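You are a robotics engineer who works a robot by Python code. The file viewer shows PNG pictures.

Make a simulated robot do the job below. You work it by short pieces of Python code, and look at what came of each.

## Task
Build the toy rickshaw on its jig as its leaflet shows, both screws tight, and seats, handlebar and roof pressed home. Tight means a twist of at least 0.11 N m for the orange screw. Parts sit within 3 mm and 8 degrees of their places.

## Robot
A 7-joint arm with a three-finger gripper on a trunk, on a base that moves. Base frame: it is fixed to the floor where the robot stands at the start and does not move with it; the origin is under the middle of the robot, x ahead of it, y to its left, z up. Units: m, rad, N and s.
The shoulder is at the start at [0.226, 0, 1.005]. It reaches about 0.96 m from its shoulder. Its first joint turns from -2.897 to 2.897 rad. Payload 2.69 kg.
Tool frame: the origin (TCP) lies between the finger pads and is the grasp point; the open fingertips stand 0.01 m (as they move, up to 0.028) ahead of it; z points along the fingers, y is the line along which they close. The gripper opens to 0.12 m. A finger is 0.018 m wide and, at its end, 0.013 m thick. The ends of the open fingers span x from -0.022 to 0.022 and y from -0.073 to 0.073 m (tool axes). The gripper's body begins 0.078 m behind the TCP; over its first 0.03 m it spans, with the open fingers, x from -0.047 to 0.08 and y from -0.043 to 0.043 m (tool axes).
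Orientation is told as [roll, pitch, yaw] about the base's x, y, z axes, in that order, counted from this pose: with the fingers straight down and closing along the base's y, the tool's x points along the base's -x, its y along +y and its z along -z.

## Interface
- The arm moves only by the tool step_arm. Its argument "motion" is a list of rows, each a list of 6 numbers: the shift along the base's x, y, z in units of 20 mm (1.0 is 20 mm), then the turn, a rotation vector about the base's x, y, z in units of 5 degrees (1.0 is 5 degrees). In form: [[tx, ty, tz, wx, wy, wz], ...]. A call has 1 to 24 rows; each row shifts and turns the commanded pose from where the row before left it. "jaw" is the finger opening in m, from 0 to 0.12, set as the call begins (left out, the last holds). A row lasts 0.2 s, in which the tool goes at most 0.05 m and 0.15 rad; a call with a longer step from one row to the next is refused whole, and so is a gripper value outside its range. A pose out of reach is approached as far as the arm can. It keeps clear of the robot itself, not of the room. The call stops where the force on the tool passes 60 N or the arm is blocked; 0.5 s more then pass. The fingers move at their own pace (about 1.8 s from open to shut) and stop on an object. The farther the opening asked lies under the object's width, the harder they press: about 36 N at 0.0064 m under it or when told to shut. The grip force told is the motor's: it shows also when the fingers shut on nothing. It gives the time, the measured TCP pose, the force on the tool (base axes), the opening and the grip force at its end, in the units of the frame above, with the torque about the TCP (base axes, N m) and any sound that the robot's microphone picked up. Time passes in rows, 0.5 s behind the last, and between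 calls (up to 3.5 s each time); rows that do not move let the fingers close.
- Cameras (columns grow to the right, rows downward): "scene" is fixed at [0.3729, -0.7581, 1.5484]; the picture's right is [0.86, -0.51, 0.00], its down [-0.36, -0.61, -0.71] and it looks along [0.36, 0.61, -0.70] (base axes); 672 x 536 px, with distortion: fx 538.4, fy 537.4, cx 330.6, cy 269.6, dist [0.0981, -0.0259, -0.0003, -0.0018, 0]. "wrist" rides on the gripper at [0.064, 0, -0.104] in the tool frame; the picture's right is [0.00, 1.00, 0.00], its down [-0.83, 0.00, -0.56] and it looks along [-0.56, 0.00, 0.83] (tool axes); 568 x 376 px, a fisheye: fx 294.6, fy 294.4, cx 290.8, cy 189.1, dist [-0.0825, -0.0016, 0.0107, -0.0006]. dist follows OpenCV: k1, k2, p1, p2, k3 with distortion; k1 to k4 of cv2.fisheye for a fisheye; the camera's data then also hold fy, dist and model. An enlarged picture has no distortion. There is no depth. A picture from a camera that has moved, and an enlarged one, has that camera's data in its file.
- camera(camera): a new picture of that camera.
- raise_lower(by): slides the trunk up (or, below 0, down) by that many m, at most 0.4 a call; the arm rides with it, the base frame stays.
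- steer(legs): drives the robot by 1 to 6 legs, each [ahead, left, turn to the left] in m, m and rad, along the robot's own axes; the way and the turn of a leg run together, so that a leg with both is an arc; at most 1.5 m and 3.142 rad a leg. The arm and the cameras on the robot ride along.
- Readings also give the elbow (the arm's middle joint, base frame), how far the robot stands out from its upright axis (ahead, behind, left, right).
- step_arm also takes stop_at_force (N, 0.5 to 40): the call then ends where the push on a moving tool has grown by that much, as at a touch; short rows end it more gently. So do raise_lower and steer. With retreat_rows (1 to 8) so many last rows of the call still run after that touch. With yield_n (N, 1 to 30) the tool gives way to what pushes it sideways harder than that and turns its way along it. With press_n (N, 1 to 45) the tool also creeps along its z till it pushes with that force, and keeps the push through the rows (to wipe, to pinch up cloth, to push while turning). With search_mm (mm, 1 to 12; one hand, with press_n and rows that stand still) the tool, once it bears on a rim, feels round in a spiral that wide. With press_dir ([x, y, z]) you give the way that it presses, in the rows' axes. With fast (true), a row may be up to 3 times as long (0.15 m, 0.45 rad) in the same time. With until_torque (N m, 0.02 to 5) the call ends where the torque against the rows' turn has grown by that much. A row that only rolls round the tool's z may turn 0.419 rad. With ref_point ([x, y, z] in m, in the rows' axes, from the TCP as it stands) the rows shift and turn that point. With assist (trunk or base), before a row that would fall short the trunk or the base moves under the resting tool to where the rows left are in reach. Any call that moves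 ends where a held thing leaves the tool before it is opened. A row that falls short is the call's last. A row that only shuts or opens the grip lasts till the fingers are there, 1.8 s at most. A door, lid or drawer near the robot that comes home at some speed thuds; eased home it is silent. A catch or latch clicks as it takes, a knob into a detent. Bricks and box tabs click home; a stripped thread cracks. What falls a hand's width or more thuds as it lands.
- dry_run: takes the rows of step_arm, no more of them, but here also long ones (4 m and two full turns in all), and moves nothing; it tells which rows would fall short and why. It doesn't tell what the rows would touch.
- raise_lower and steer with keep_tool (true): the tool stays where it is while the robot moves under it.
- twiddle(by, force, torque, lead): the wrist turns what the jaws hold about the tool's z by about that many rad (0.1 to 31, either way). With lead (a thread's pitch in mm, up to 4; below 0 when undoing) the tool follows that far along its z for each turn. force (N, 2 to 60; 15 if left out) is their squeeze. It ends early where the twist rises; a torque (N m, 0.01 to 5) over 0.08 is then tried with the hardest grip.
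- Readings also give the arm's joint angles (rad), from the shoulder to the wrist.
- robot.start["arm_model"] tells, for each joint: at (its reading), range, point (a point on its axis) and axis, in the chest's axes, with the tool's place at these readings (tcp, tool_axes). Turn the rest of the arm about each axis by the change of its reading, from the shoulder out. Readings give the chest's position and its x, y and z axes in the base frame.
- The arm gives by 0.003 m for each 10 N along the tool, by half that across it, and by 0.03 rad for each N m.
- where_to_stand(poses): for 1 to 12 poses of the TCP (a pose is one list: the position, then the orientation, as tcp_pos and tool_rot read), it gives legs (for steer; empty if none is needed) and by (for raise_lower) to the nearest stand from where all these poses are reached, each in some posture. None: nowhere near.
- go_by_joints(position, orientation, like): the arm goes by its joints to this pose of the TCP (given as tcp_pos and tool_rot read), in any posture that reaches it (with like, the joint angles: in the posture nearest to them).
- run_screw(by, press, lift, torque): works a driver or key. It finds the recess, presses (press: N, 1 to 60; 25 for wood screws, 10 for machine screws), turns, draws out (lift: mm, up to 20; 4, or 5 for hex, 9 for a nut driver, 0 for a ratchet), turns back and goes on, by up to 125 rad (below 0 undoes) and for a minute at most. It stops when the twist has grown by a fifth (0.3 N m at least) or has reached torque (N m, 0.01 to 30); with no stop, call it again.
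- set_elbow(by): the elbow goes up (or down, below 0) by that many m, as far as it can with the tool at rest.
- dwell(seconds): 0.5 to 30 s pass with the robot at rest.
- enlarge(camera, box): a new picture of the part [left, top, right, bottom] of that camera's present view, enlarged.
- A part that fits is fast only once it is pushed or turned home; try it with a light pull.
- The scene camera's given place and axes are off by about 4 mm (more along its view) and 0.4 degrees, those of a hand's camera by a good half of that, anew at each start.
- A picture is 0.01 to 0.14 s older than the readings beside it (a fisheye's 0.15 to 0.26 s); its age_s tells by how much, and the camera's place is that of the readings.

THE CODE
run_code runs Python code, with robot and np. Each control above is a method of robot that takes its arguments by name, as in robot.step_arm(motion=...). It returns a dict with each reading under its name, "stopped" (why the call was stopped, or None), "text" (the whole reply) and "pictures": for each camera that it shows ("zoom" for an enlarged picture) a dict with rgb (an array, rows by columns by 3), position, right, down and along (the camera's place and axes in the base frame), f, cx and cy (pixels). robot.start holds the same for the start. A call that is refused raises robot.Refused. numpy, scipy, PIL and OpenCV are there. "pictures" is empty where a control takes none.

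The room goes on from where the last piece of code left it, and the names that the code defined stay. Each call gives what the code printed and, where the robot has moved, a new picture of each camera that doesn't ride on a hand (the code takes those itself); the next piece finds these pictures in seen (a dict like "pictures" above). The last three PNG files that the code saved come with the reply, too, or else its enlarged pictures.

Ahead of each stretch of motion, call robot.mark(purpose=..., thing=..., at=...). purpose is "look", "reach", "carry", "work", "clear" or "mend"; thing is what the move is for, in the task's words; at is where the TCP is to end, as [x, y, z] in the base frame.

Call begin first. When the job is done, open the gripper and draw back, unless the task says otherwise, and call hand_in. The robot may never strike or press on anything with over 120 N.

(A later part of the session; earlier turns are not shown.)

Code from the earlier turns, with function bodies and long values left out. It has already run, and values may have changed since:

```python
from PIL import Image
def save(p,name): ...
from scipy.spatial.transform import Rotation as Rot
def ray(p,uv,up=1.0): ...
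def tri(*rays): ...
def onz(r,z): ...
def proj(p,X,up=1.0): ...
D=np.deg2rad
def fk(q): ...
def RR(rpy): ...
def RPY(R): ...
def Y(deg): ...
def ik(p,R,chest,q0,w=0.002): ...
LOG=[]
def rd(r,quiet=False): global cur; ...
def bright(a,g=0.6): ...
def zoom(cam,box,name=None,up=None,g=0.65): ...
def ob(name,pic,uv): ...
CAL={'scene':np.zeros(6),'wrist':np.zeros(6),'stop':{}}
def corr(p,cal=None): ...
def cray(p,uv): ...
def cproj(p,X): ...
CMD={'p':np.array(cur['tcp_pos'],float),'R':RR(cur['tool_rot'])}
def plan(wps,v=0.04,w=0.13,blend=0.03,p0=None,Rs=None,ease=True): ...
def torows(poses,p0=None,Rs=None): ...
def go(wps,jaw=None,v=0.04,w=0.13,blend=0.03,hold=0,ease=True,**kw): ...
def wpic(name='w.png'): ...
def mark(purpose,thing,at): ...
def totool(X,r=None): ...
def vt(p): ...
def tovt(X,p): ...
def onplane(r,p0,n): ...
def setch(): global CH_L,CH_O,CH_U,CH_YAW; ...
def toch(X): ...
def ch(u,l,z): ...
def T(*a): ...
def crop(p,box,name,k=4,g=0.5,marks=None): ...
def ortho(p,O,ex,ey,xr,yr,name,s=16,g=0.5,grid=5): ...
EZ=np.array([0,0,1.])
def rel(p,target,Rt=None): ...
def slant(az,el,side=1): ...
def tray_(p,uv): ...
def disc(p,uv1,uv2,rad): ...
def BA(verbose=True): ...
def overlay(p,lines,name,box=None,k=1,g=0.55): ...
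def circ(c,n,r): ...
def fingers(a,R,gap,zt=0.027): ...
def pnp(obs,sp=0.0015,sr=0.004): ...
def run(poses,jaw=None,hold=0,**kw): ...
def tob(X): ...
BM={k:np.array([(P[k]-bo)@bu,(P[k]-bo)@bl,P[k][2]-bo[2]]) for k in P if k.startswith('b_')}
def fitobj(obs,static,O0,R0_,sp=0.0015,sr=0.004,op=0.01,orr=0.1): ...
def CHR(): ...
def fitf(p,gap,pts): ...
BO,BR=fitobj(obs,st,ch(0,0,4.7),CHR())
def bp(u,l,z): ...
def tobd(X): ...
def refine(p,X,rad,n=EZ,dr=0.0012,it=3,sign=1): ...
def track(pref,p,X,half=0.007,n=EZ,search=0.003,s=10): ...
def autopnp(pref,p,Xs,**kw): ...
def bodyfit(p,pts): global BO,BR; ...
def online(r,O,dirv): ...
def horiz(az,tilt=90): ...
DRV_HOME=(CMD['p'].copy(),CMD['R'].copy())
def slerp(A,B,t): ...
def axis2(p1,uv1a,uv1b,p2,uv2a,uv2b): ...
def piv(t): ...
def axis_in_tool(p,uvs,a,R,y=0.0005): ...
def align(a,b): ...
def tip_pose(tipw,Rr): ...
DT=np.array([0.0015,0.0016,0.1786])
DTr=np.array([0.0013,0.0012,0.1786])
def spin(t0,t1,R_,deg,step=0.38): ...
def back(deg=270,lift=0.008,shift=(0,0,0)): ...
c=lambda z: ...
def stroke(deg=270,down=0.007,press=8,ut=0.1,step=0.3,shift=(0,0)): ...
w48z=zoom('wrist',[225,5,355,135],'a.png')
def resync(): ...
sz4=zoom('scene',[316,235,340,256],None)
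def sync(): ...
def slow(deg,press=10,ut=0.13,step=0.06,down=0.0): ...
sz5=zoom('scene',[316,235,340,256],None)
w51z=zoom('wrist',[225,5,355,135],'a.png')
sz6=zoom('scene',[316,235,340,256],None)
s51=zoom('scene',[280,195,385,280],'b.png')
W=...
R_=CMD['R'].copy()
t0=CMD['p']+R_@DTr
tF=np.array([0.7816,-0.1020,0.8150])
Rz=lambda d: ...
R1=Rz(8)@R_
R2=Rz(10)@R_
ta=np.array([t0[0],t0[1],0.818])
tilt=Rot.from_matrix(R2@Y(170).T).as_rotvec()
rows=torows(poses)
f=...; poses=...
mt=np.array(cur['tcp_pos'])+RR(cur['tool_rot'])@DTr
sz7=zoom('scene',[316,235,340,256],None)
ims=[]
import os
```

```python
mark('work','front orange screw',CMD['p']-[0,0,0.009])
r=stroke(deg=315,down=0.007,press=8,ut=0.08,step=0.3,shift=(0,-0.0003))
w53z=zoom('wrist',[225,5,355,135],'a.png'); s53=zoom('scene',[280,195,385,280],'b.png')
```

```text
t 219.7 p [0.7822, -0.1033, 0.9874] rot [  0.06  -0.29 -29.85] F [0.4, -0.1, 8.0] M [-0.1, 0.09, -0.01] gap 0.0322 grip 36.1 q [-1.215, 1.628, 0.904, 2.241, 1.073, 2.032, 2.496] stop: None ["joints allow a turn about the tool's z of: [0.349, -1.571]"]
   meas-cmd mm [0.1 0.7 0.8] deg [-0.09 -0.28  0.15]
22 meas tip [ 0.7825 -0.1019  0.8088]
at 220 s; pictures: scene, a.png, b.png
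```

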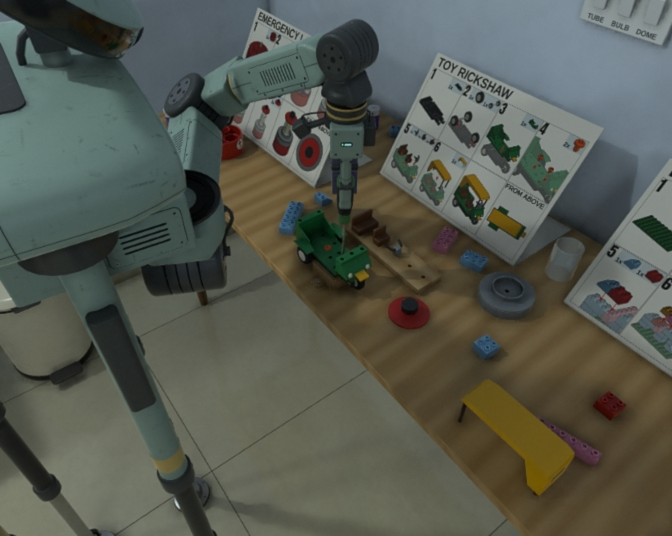

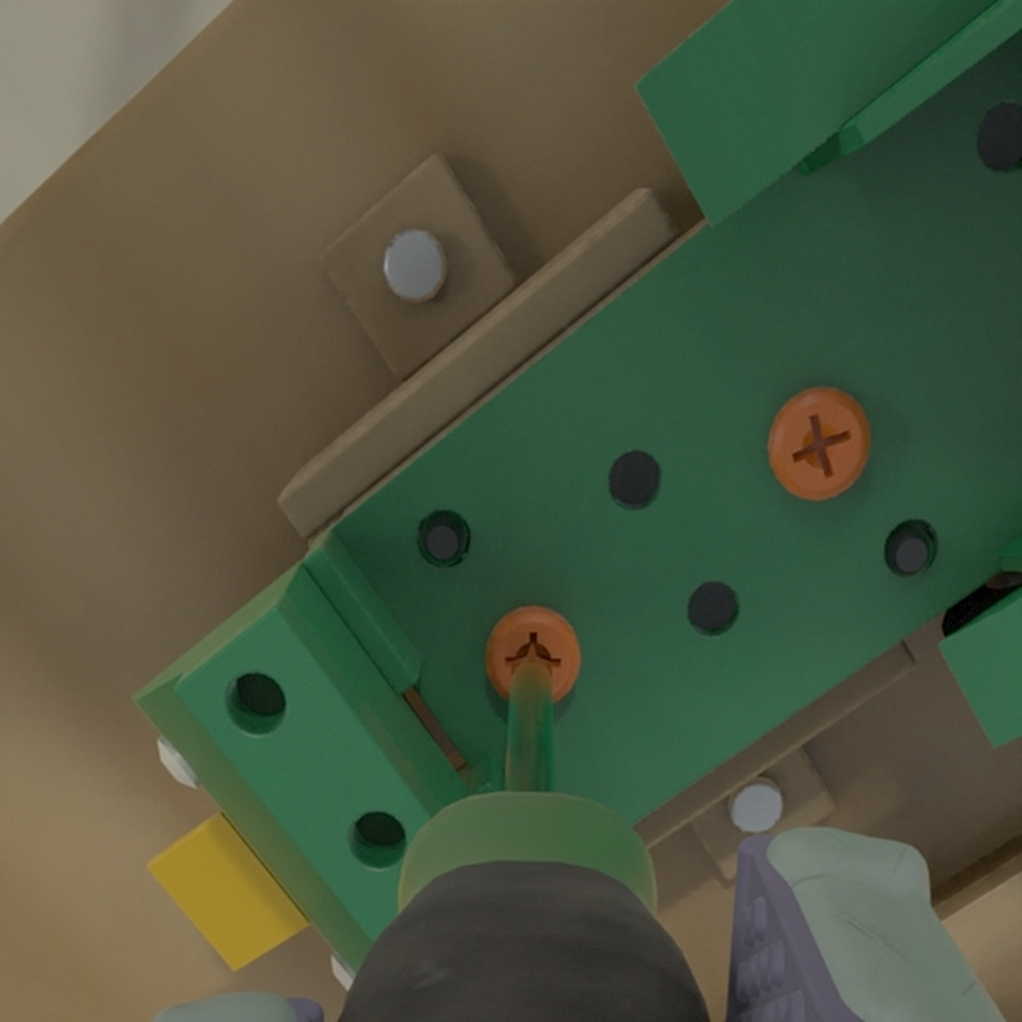

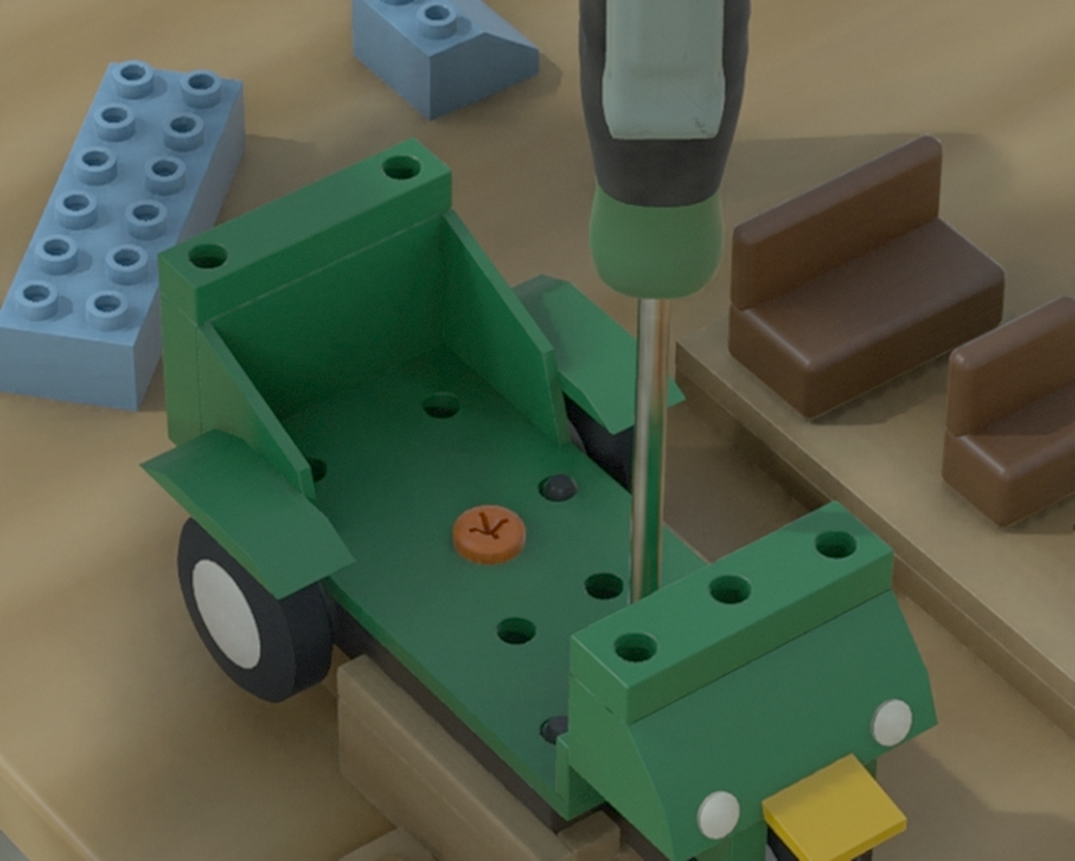

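```python
def cycle(xy,zend,deg=270,backdeg=270,**kw):
    resync()
    r=back(backdeg,lift=0.0105)
    mt=np.array(cur['tcp_pos'])+RR(cur['tool_rot'])@DTr;print('meas tip',mt)
    CMD['p'][2]=cur['tcp_pos'][2]+0.0012
    if not r['stopped'] and np.linalg.norm(mt[:2]-xy)<0.0025 and zend+0.002<mt[2]<0.82:
        r=stroke(deg=deg,down=mt[2]-zend,**kw)
        if r['stopped'] and 'measured one' in r['stopped']: sync()
    return r
r=cycle([0.7822,-0.102],0.8055,deg=270,press=9,ut=0.07,step=0.3)
w54z=zoom('wrist',[225,5,355,135],'a.png'); s54=zoom('scene',[280,195,385,280],'b.png')
print(online(cray(s51,(484,162)),np.array([0.7765,-0.0508,BO[2]]),EZ),online(cray(s53,(655,297.5)),np.array([0.7822,-0.1026,BO[2]]),EZ))
```

```text
t 223.2 p [0.7792, -0.1023, 0.9939] rot [   0.11    0.   -120.09] F [-0.1, -0.3, -1.2] M [0.0, -0.02, -0.02] gap 0.0322 grip 35.9 q [-1.452, 1.969, 1.03, 2.234, 0.925, 1.705, -1.986] stop: None ["joints allow a turn about the tool's z of: [5.061, 0.0]"]
   meas-cmd mm [-0.7  0.5 -0.5] deg [-0.06 -0.1  -0.09]
meas tip [ 0.7812 -0.102   0.8153]
t 227.5 p [0.783, -0.1024, 0.986] rot [  0.06  -0.29 -30.08] F [-0.5, -0.2, 8.7] M [-0.08, 0.04, -0.01] gap 0.0322 grip 35.8 q [-1.215, 1.627, 0.908, 2.243, 1.075, 2.032, 2.498] stop: None ["joints allow a turn about the tool's z of: [0.349, -1.571]"]
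   meas-cmd mm [0.9 1.6 0.7] deg [-0.09 -0.28 -0.08]
19 meas tip [ 0.7833 -0.101   0.8074]
(np.float64(97.06804430876215), np.float64(0.15078515258971564)) (np.float64(98.69184023973942), np.float64(0.8996801741562496))
at 227 s; pictures: scene, a.png, b.png
```

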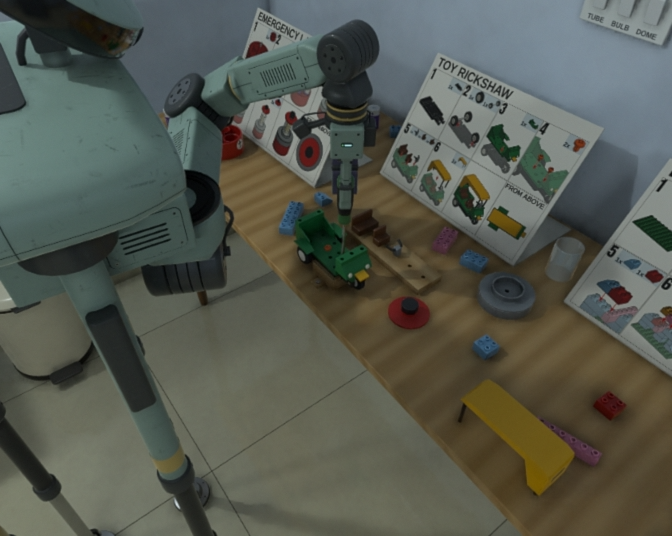

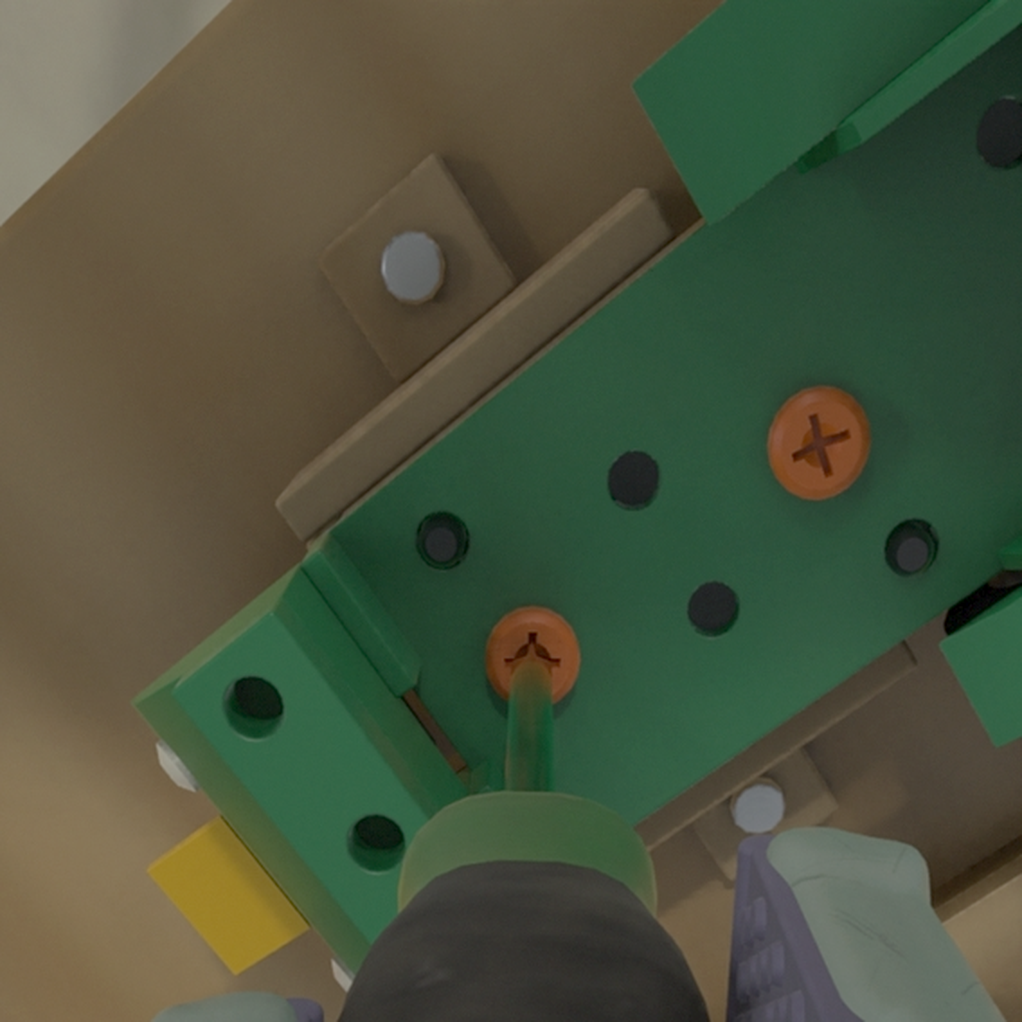

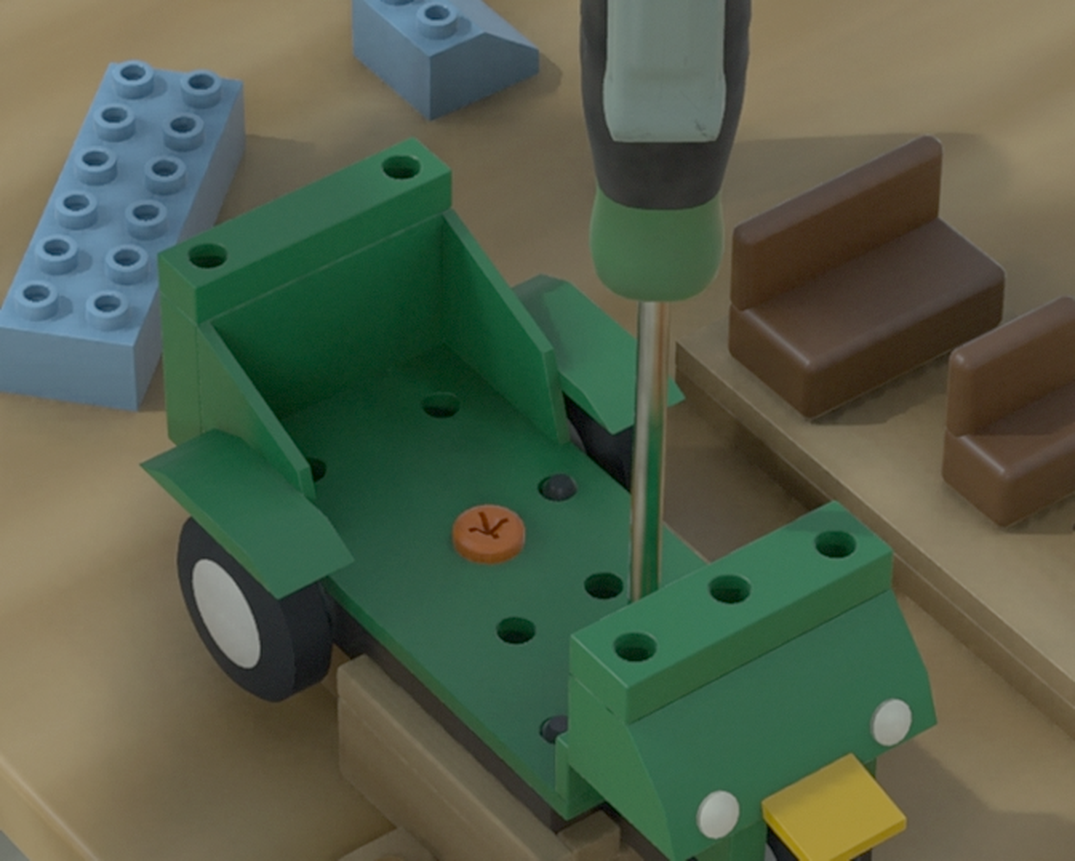

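```python
def height(p,W,extra=[]):
    k=p['log'];old=CAL['stop'].get(k)
    a,Rv=pnp([(p,uv,BO+BR@BM[n]) for n,uv in W.items()],sp=0.01,sr=0.004)
    print('   tip body',tobd(a+Rv@DT))
height(w51z,W)
height(w48z,{'b_pR':(618.5,762),'b_s1':(360.5,672),'b_pF':(176,704.5),'b_bench2':(807,626),'b_bench1':(712.5,408),'b_R1':(900,286),'b_F1':(70.5,1000)})
height(w53z,{'b_pR':(910.5,547.5),'b_s1':(635,479),'b_s2':(713,608),'b_pF':(444,538),'b_F1':(256,703),'b_F2':(378,839)})
height(w54z,{'b_pR':(911.5,547),'b_s1':(633.5,480),'b_s2':(713,608.5),'b_pF':(442.5,540),'b_F1':(253.5,707),'b_F2':(376,843)})
```

```text
pnp [ 0.9  -1.41 -0.89  1.09  3.11 -1.63] res [0.6 0.4 0.4 0.9 1.2 1.1 0.8] tool [ 0.7759 -0.0498  0.9831] [  0.01   0.34 160.2 ] vt-cmd [-6.3 54.2 -2.2]
   tip body [-50.3   0.6   2.2]
pnp [ -2.9   -3.37  -0.39   8.65 -16.66   2.61] res [  2.3   5.    8.7   4.    2.    1.7 160.4] tool [ 0.7732 -0.0551  0.9834] [  0.98  -1.09 -24.6 ] vt-cmd [-8.9 48.9 -1.9]
   tip body [-51.   -0.2   2.5]
pnp [ 1.02 -0.84 -0.35  0.58  0.12  0.22] res [0.1 0.2 0.2 0.3 0.1 0.3] tool [ 0.7826 -0.1044  0.9856] [ -0.05  -0.16 -29.86] vt-cmd [ 0.5 -0.4  0.3]
   tip body [0.4 0.4 4.7]
pnp [ 2.16 -0.71 -1.14 -0.47 -0.09 -0.35] res [0.2 0.4 0.3 0.1 0.2 0.3] tool [ 0.7829 -0.1044  0.984 ] [ -0.07  -0.11 -30.15] vt-cmd [ 0.8 -0.4 -1.3]
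   tip body [0.3 0.5 3.1]
at 227 s; pictures: none, as the robot has not moved
```

```python
r=cycle([0.7822,-0.102],0.8045,deg=270,press=12,ut=0.07,step=0.225)
w55z=zoom('wrist',[225,5,355,135],'a.png'); s55=zoom('scene',[280,195,385,280],'b.png')
```

```text
t 230.9 p [0.7787, -0.102, 0.9923] rot [   0.11    0.   -120.15] F [-0.2, 0.1, -0.8] M [0.02, 0.01, 0.01] gap 0.0322 grip 36.4 q [-1.447, 1.955, 1.03, 2.239, 0.932, 1.71, -1.993] stop: None ["joints allow a turn about the tool's z of: [5.061, 0.0]"]
   meas-cmd mm [-1.2  0.8 -0.5] deg [-0.06 -0.1  -0.15]
meas tip [ 0.7807 -0.1017  0.8137]
t 236.1 p [0.7825, -0.1029, 0.9831] rot [  0.11  -0.23 -30.08] F [-0.2, -0.6, 10.9] M [-0.08, -0.09, 0.02] gap 0.0322 grip 35.6 q [-1.215, 1.621, 0.909, 2.248, 1.08, 2.03, 2.498] stop: None ["joints allow a turn about the tool's z of: [0.349, -1.571]"]
   meas-cmd mm [ 0.4  1.1 -1.2] deg [-0.02 -0.26 -0.08]
24 meas tip [ 0.7828 -0.1013  0.8045]
at 236 s; pictures: scene, a.png, b.png
```

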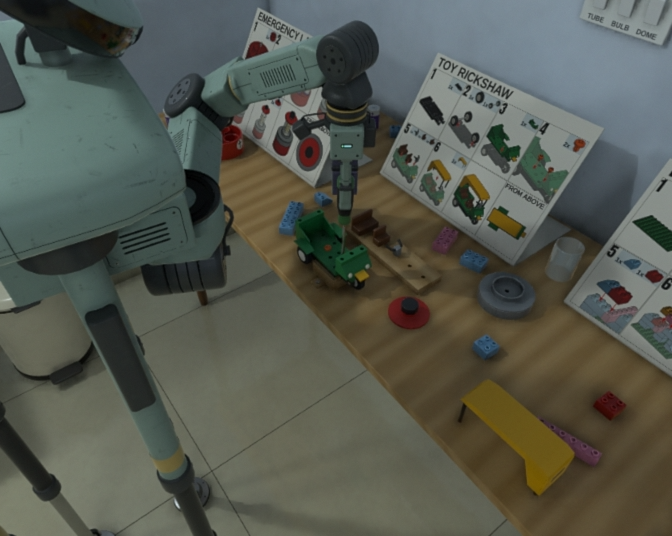

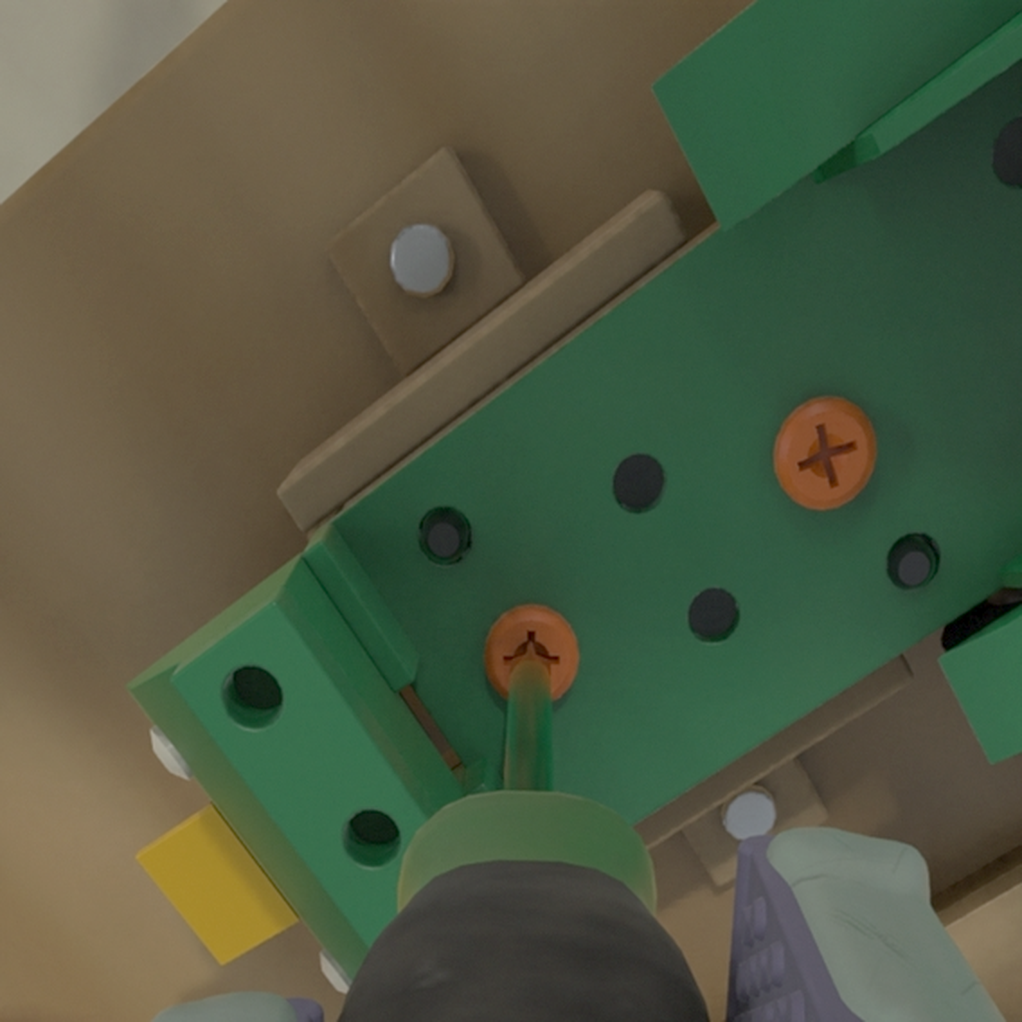

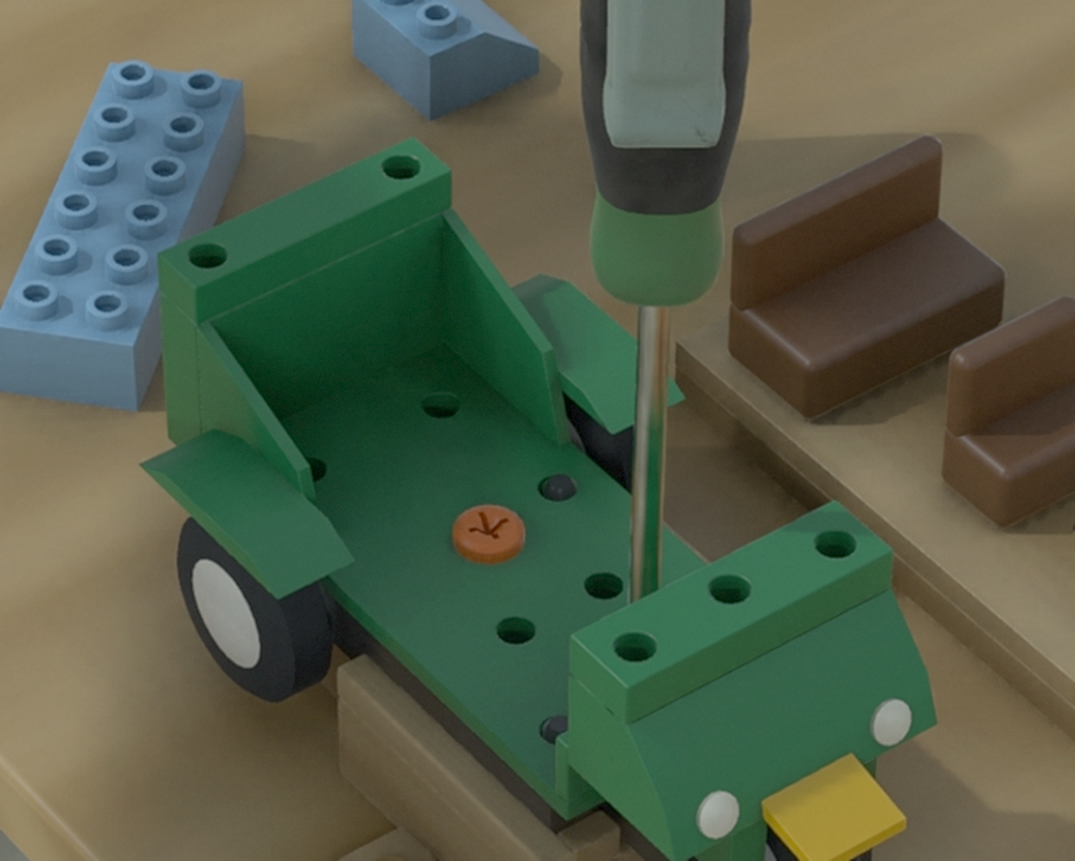

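```python
r=cycle([0.7822,-0.102],0.8025,deg=150,press=15,ut=0.145,step=0.125)
w56z=zoom('wrist',[225,5,355,135],'a.png'); s56=zoom('scene',[280,195,385,280],'b.png')
```

```text
t 239.6 p [0.779, -0.1013, 0.9896] rot [   0.06    0.   -120.44] F [-0.1, -0.4, -0.8] M [-0.01, -0.02, -0.02] gap 0.0322 grip 35.8 q [-1.445, 1.95, 1.033, 2.243, 0.939, 1.712, -1.993] stop: None ["joints allow a turn about the tool's z of: [5.061, 0.0]"]
   meas-cmd mm [-0.9  1.5  0.4] deg [-0.03 -0.05 -0.44]
meas tip [ 0.7808 -0.1009  0.811 ]
t 244.8 p [0.7815, -0.1007, 0.9829] rot [-0.29 -0.06 89.78] F [0.8, -0.4, 13.6] M [-0.03, -0.07, 0.02] gap 0.0322 grip 35.9 q [-1.222, 1.623, 0.911, 2.248, 1.084, 2.032, 0.414] stop: None ["joints allow a turn about the tool's z of: [2.443, -1.745]"]
   meas-cmd mm [-1.3  0.3  0.6] deg [ 0.06 -0.29 -0.22]
24 meas tip [ 0.7812 -0.1018  0.8043]
at 245 s; pictures: scene, a.png, b.png
```

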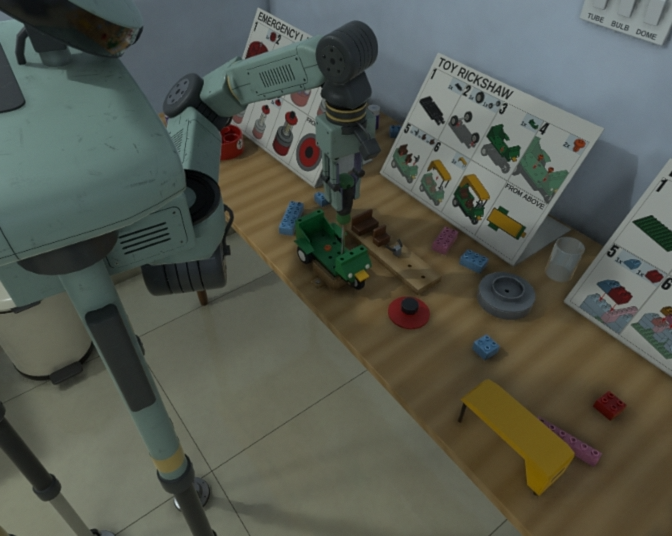

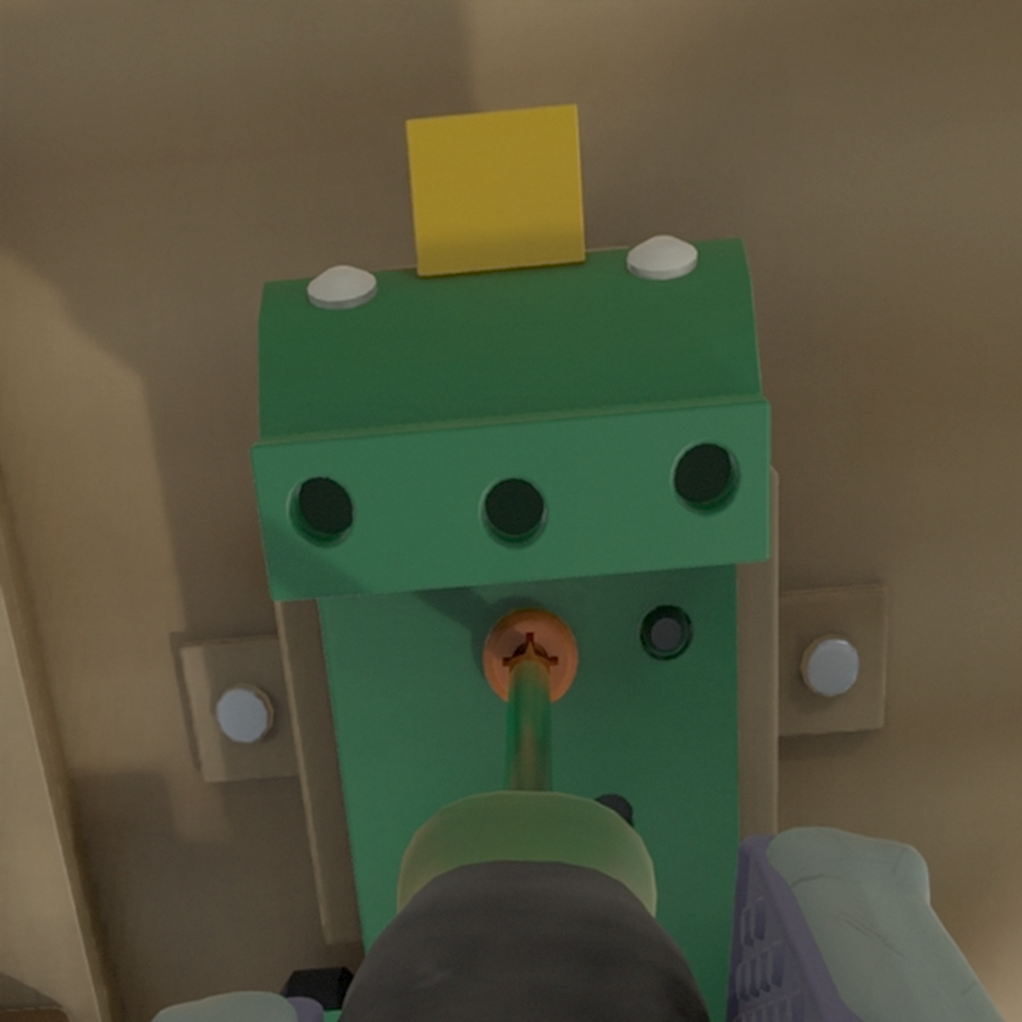

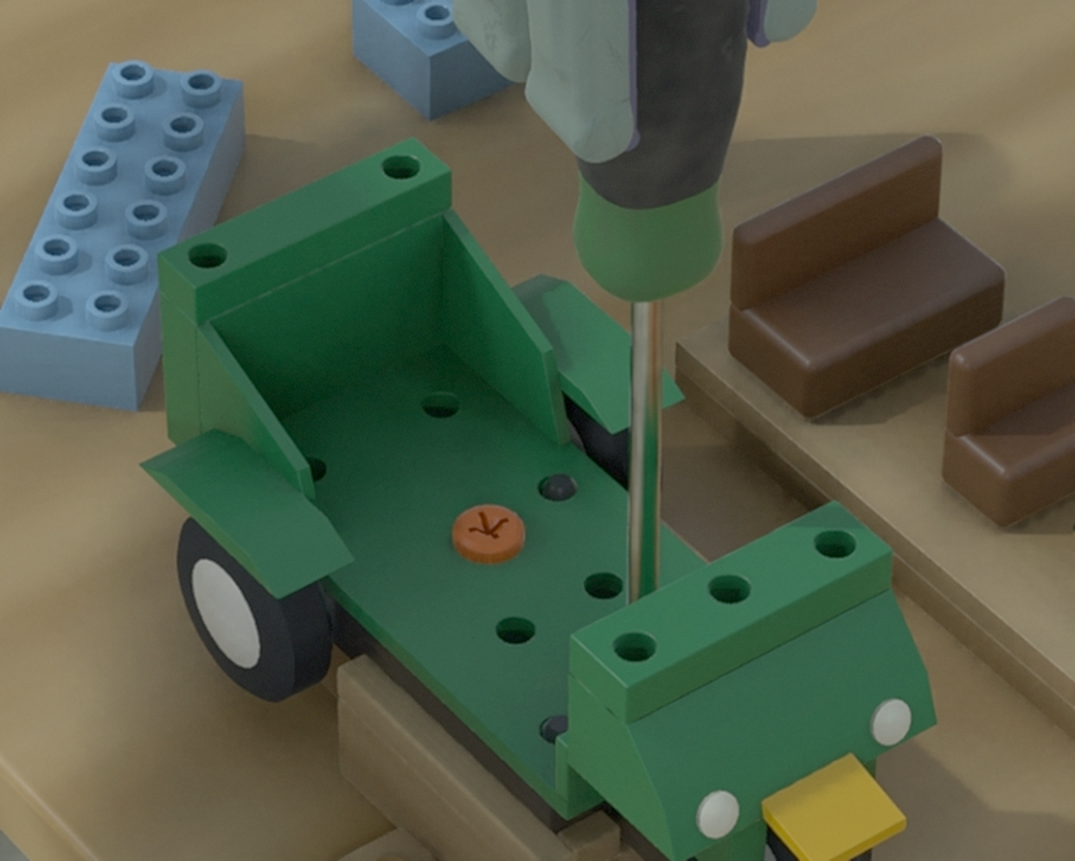

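```python
r=slow(131,press=15,ut=0.14,step=0.1)
w57z=zoom('wrist',[225,5,355,135],'a.png'); s57=zoom('scene',[280,195,385,280],'b.png')
```

```text
t 249.3 p [0.7818, -0.1021, 0.9822] rot [ -0.17  -0.57 -10.77] F [0.8, -0.6, -0.3] M [-0.03, -0.04, 0.07] gap 0.0322 grip 35.7 q [-1.223, 1.625, 0.911, 2.251, 1.082, 2.023, 2.166] stop: stopped in row 19: the torque grew by the amount asked; the commanded pose is now the measured one ["joints allow a turn about the tool's z of: [0.698, -1.745]", 'stopped in row 19: the torque grew by the amount asked; the commanded pose is now the measured one']
   stopped at [ 0.7827 -0.1037  0.9823] left [-0.9 -0.3  0. ]
meas tip [ 0.7824 -0.1015  0.8036]
at 249 s; pictures: scene, a.png, b.png
```

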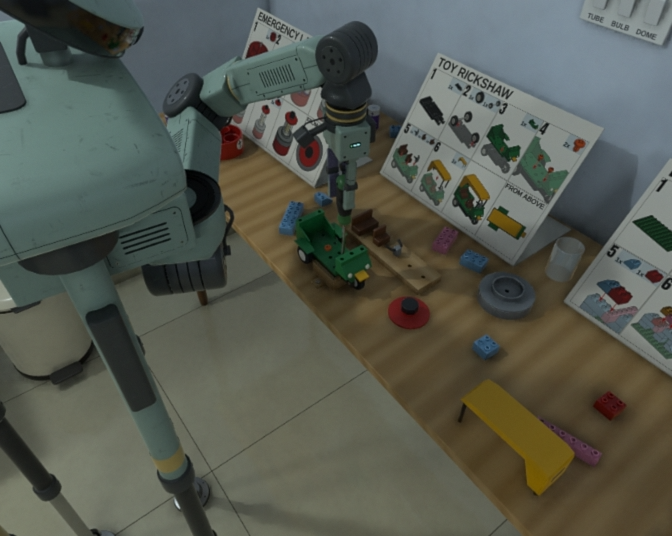

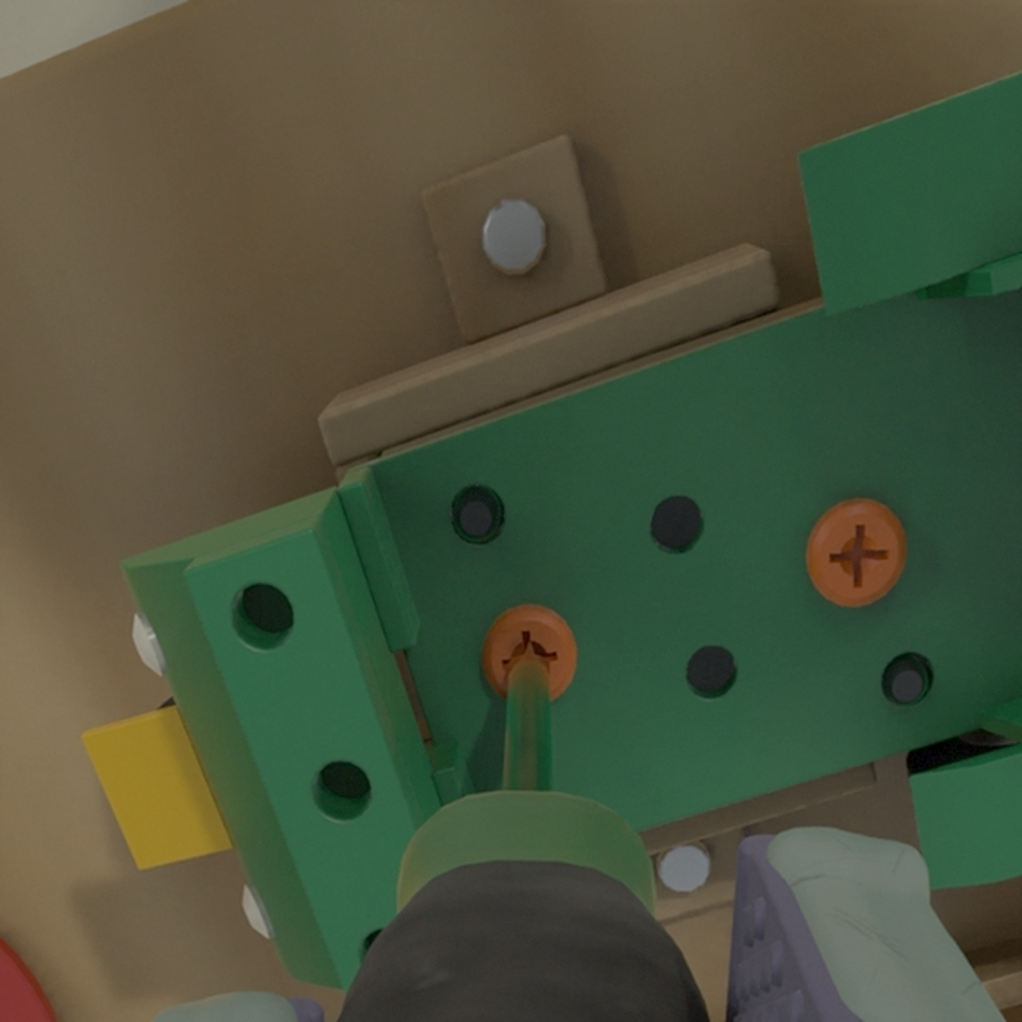

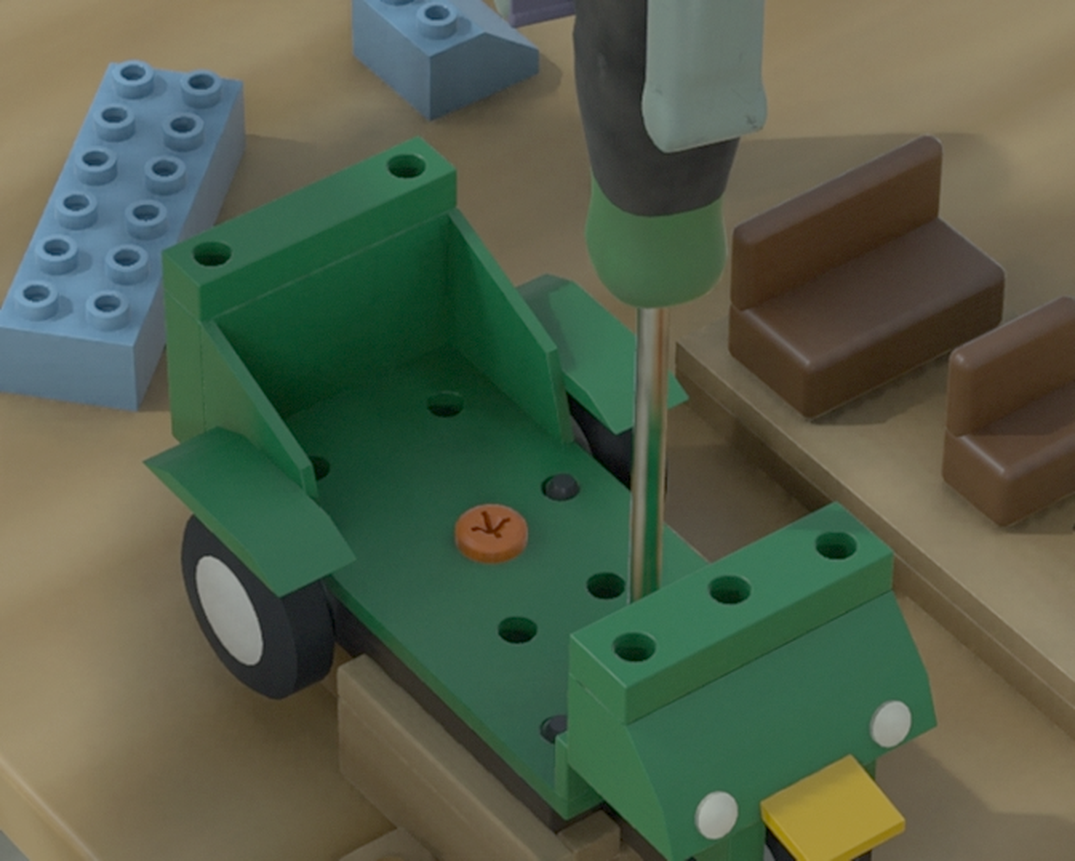

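```python
r=slow(5.5,press=15,ut=0.14,step=0.03,down=0.003)
w58z=zoom('wrist',[225,5,355,135],'a.png'); s58=zoom('scene',[440,300,672,520],'b.png'); w58=wpic('c.png')
```

```text
t 251.8 p [0.7829, -0.1033, 0.9837] rot [  0.17  -0.29 -16.16] F [0.0, -0.2, 15.5] M [-0.11, 0.14, 0.19] gap 0.0322 grip 36.1 q [-1.213, 1.618, 0.913, 2.246, 1.086, 2.033, 2.255] stop: None ["joints allow a turn about the tool's z of: [0.698, -1.745]"]
   meas-cmd mm [ 1.2 -1.1  4.5] deg [0.36 0.21 0.12]
meas tip [ 0.783  -0.1015  0.8051]
at 252 s; pictures: scene, a.png, b.png, c.png
```

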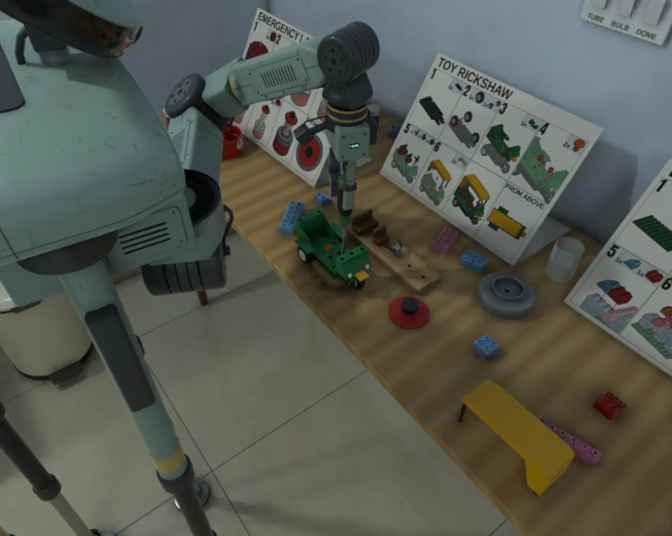

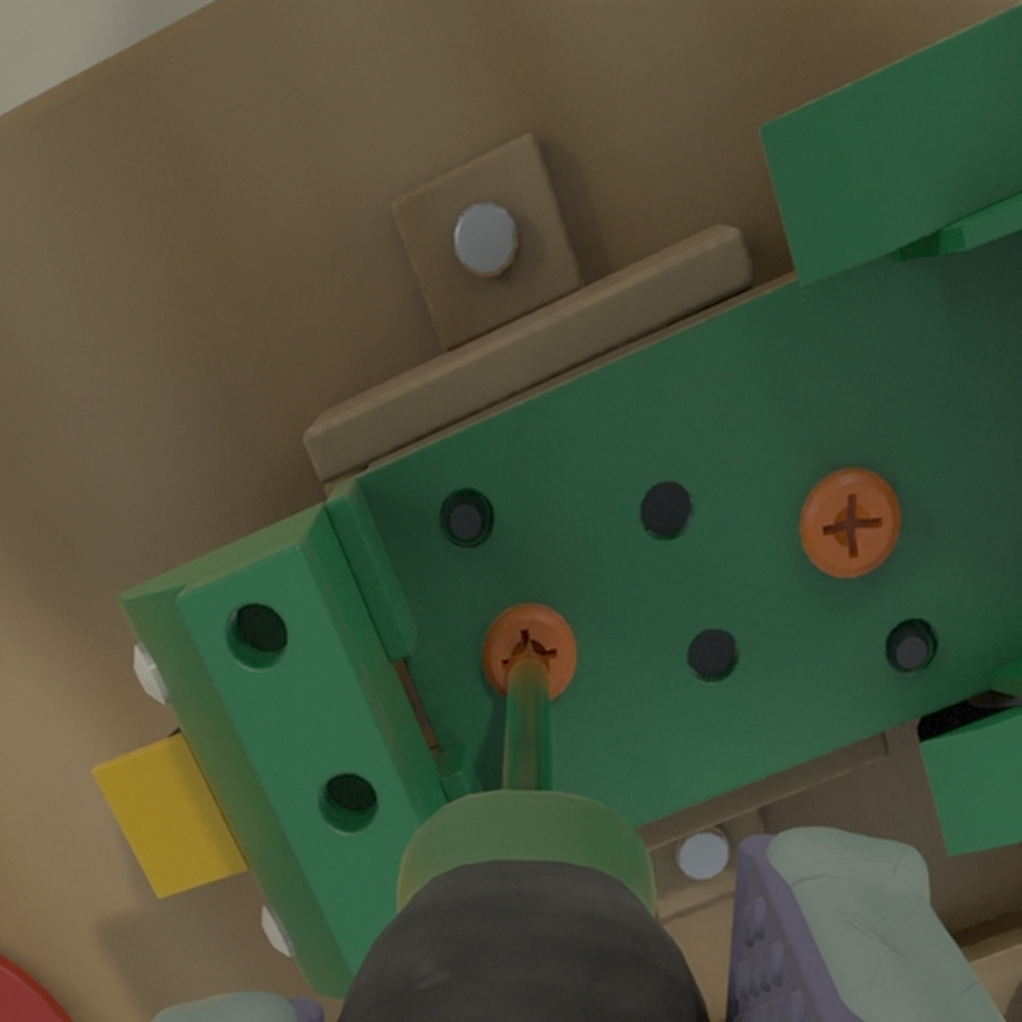

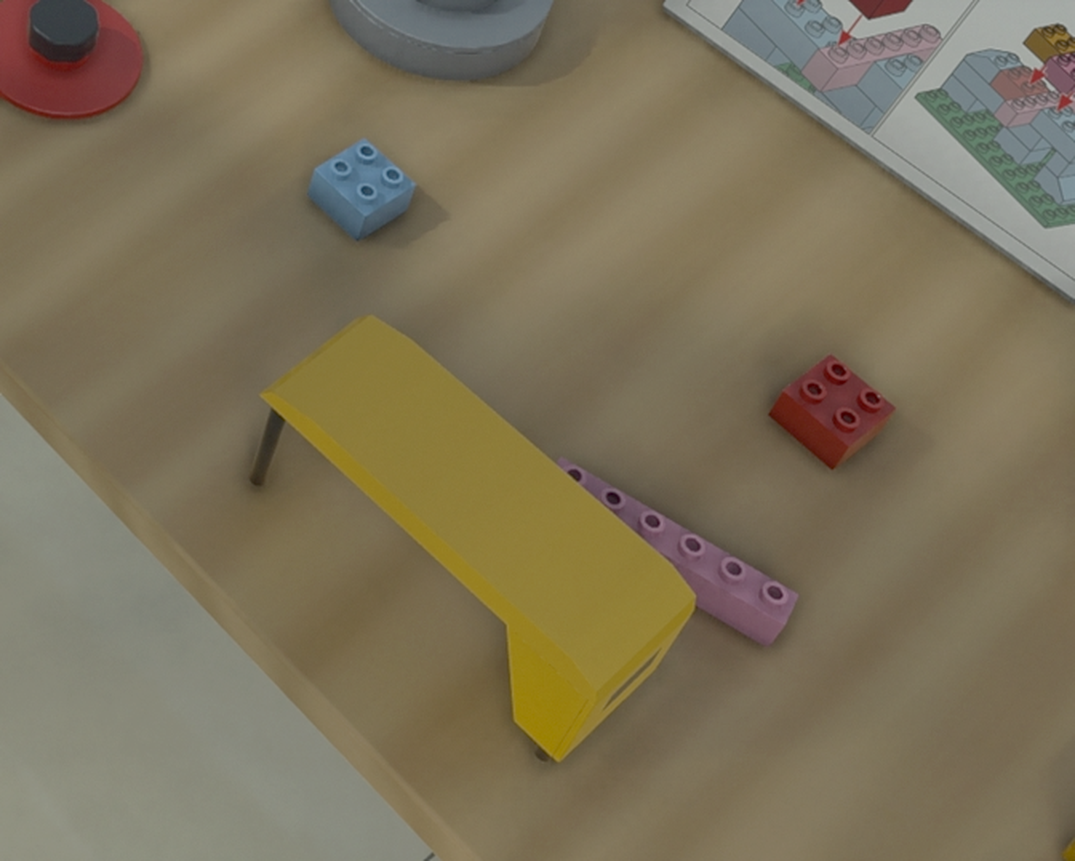

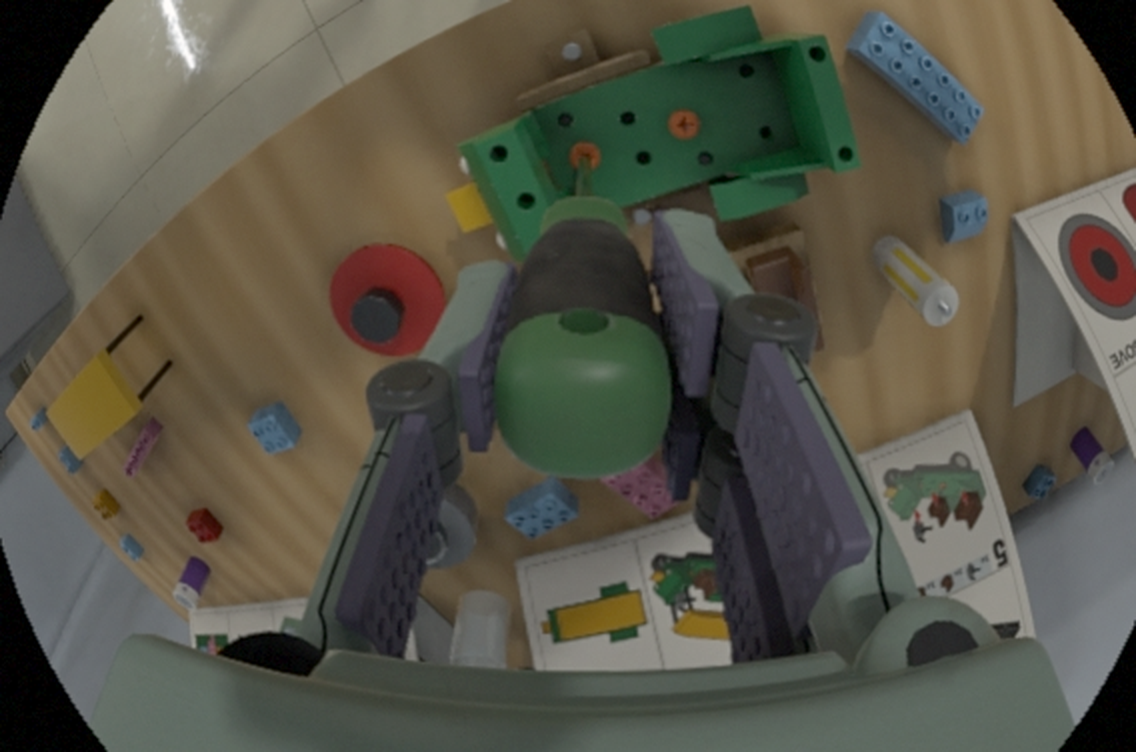

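```python
for l in LOG:
    if 74<l['t']<106: print(l['t'],l['tcp_pos'],np.round(np.rad2deg(l['tool_rot']),1),l['finger_gap'],l['grip_force'],l['force'],l['moment'])
print(DRV_HOME)
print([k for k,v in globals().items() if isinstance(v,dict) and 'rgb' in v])
```

```text
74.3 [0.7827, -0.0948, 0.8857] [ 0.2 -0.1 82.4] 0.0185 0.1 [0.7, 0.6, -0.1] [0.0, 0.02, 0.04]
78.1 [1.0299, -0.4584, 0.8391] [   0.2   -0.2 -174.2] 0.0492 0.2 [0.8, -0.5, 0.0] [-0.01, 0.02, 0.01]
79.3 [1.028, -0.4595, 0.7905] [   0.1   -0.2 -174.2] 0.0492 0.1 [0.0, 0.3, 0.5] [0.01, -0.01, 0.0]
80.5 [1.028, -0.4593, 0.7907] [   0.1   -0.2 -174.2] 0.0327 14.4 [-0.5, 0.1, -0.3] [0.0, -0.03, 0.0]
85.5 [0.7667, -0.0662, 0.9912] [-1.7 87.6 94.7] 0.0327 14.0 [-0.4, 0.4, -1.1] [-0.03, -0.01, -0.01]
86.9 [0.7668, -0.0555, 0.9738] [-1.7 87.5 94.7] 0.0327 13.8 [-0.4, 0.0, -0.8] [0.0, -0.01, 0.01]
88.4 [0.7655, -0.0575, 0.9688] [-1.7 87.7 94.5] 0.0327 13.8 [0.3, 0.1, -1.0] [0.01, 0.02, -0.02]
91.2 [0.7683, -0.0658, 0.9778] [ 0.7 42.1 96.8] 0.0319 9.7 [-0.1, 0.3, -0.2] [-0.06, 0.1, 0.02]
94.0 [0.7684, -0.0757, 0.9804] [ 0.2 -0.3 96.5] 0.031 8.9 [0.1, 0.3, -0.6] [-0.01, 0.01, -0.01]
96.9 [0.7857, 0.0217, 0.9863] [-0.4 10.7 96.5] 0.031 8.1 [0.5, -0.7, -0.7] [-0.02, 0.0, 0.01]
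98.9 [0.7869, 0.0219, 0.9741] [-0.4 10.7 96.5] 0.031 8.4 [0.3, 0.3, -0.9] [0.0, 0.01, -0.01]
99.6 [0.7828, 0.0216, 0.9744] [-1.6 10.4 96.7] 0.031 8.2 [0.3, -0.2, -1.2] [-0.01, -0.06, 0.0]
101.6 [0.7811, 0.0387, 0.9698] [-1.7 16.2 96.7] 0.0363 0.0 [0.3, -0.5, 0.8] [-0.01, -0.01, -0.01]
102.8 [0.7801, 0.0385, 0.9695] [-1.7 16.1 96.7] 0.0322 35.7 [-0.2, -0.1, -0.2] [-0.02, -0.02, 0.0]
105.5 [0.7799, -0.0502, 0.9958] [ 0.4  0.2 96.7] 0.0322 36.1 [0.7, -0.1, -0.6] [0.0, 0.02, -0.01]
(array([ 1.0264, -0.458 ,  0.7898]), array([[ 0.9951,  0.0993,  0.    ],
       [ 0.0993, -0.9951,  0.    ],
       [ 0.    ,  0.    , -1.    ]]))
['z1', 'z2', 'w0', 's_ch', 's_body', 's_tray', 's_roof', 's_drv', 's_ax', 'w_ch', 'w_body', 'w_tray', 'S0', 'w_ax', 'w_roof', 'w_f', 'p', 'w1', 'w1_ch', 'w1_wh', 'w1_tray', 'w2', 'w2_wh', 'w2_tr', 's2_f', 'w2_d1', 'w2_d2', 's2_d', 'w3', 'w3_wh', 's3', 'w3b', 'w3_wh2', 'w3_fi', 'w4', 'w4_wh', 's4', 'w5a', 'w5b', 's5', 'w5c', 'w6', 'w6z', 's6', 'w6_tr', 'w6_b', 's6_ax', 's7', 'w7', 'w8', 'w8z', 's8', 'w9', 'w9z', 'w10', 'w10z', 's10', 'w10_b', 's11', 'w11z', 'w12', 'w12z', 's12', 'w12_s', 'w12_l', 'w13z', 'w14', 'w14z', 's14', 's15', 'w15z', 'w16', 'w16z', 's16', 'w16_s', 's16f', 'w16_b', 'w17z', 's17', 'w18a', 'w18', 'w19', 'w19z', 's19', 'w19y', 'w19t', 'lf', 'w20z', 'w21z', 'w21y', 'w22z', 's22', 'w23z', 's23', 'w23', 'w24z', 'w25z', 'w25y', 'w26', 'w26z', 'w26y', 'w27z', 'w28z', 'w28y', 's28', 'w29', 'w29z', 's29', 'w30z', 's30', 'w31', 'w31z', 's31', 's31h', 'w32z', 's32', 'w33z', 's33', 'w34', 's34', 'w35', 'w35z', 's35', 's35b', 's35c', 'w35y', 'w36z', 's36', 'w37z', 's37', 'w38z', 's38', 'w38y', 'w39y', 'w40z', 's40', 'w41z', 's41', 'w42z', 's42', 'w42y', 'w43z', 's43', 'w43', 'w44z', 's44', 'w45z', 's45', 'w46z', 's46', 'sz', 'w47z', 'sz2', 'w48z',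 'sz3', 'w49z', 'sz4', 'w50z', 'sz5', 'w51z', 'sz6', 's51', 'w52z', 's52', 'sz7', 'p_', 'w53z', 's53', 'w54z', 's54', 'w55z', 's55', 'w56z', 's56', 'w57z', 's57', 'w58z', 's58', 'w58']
at 252 s; pictures: none, as the robot has not moved
```

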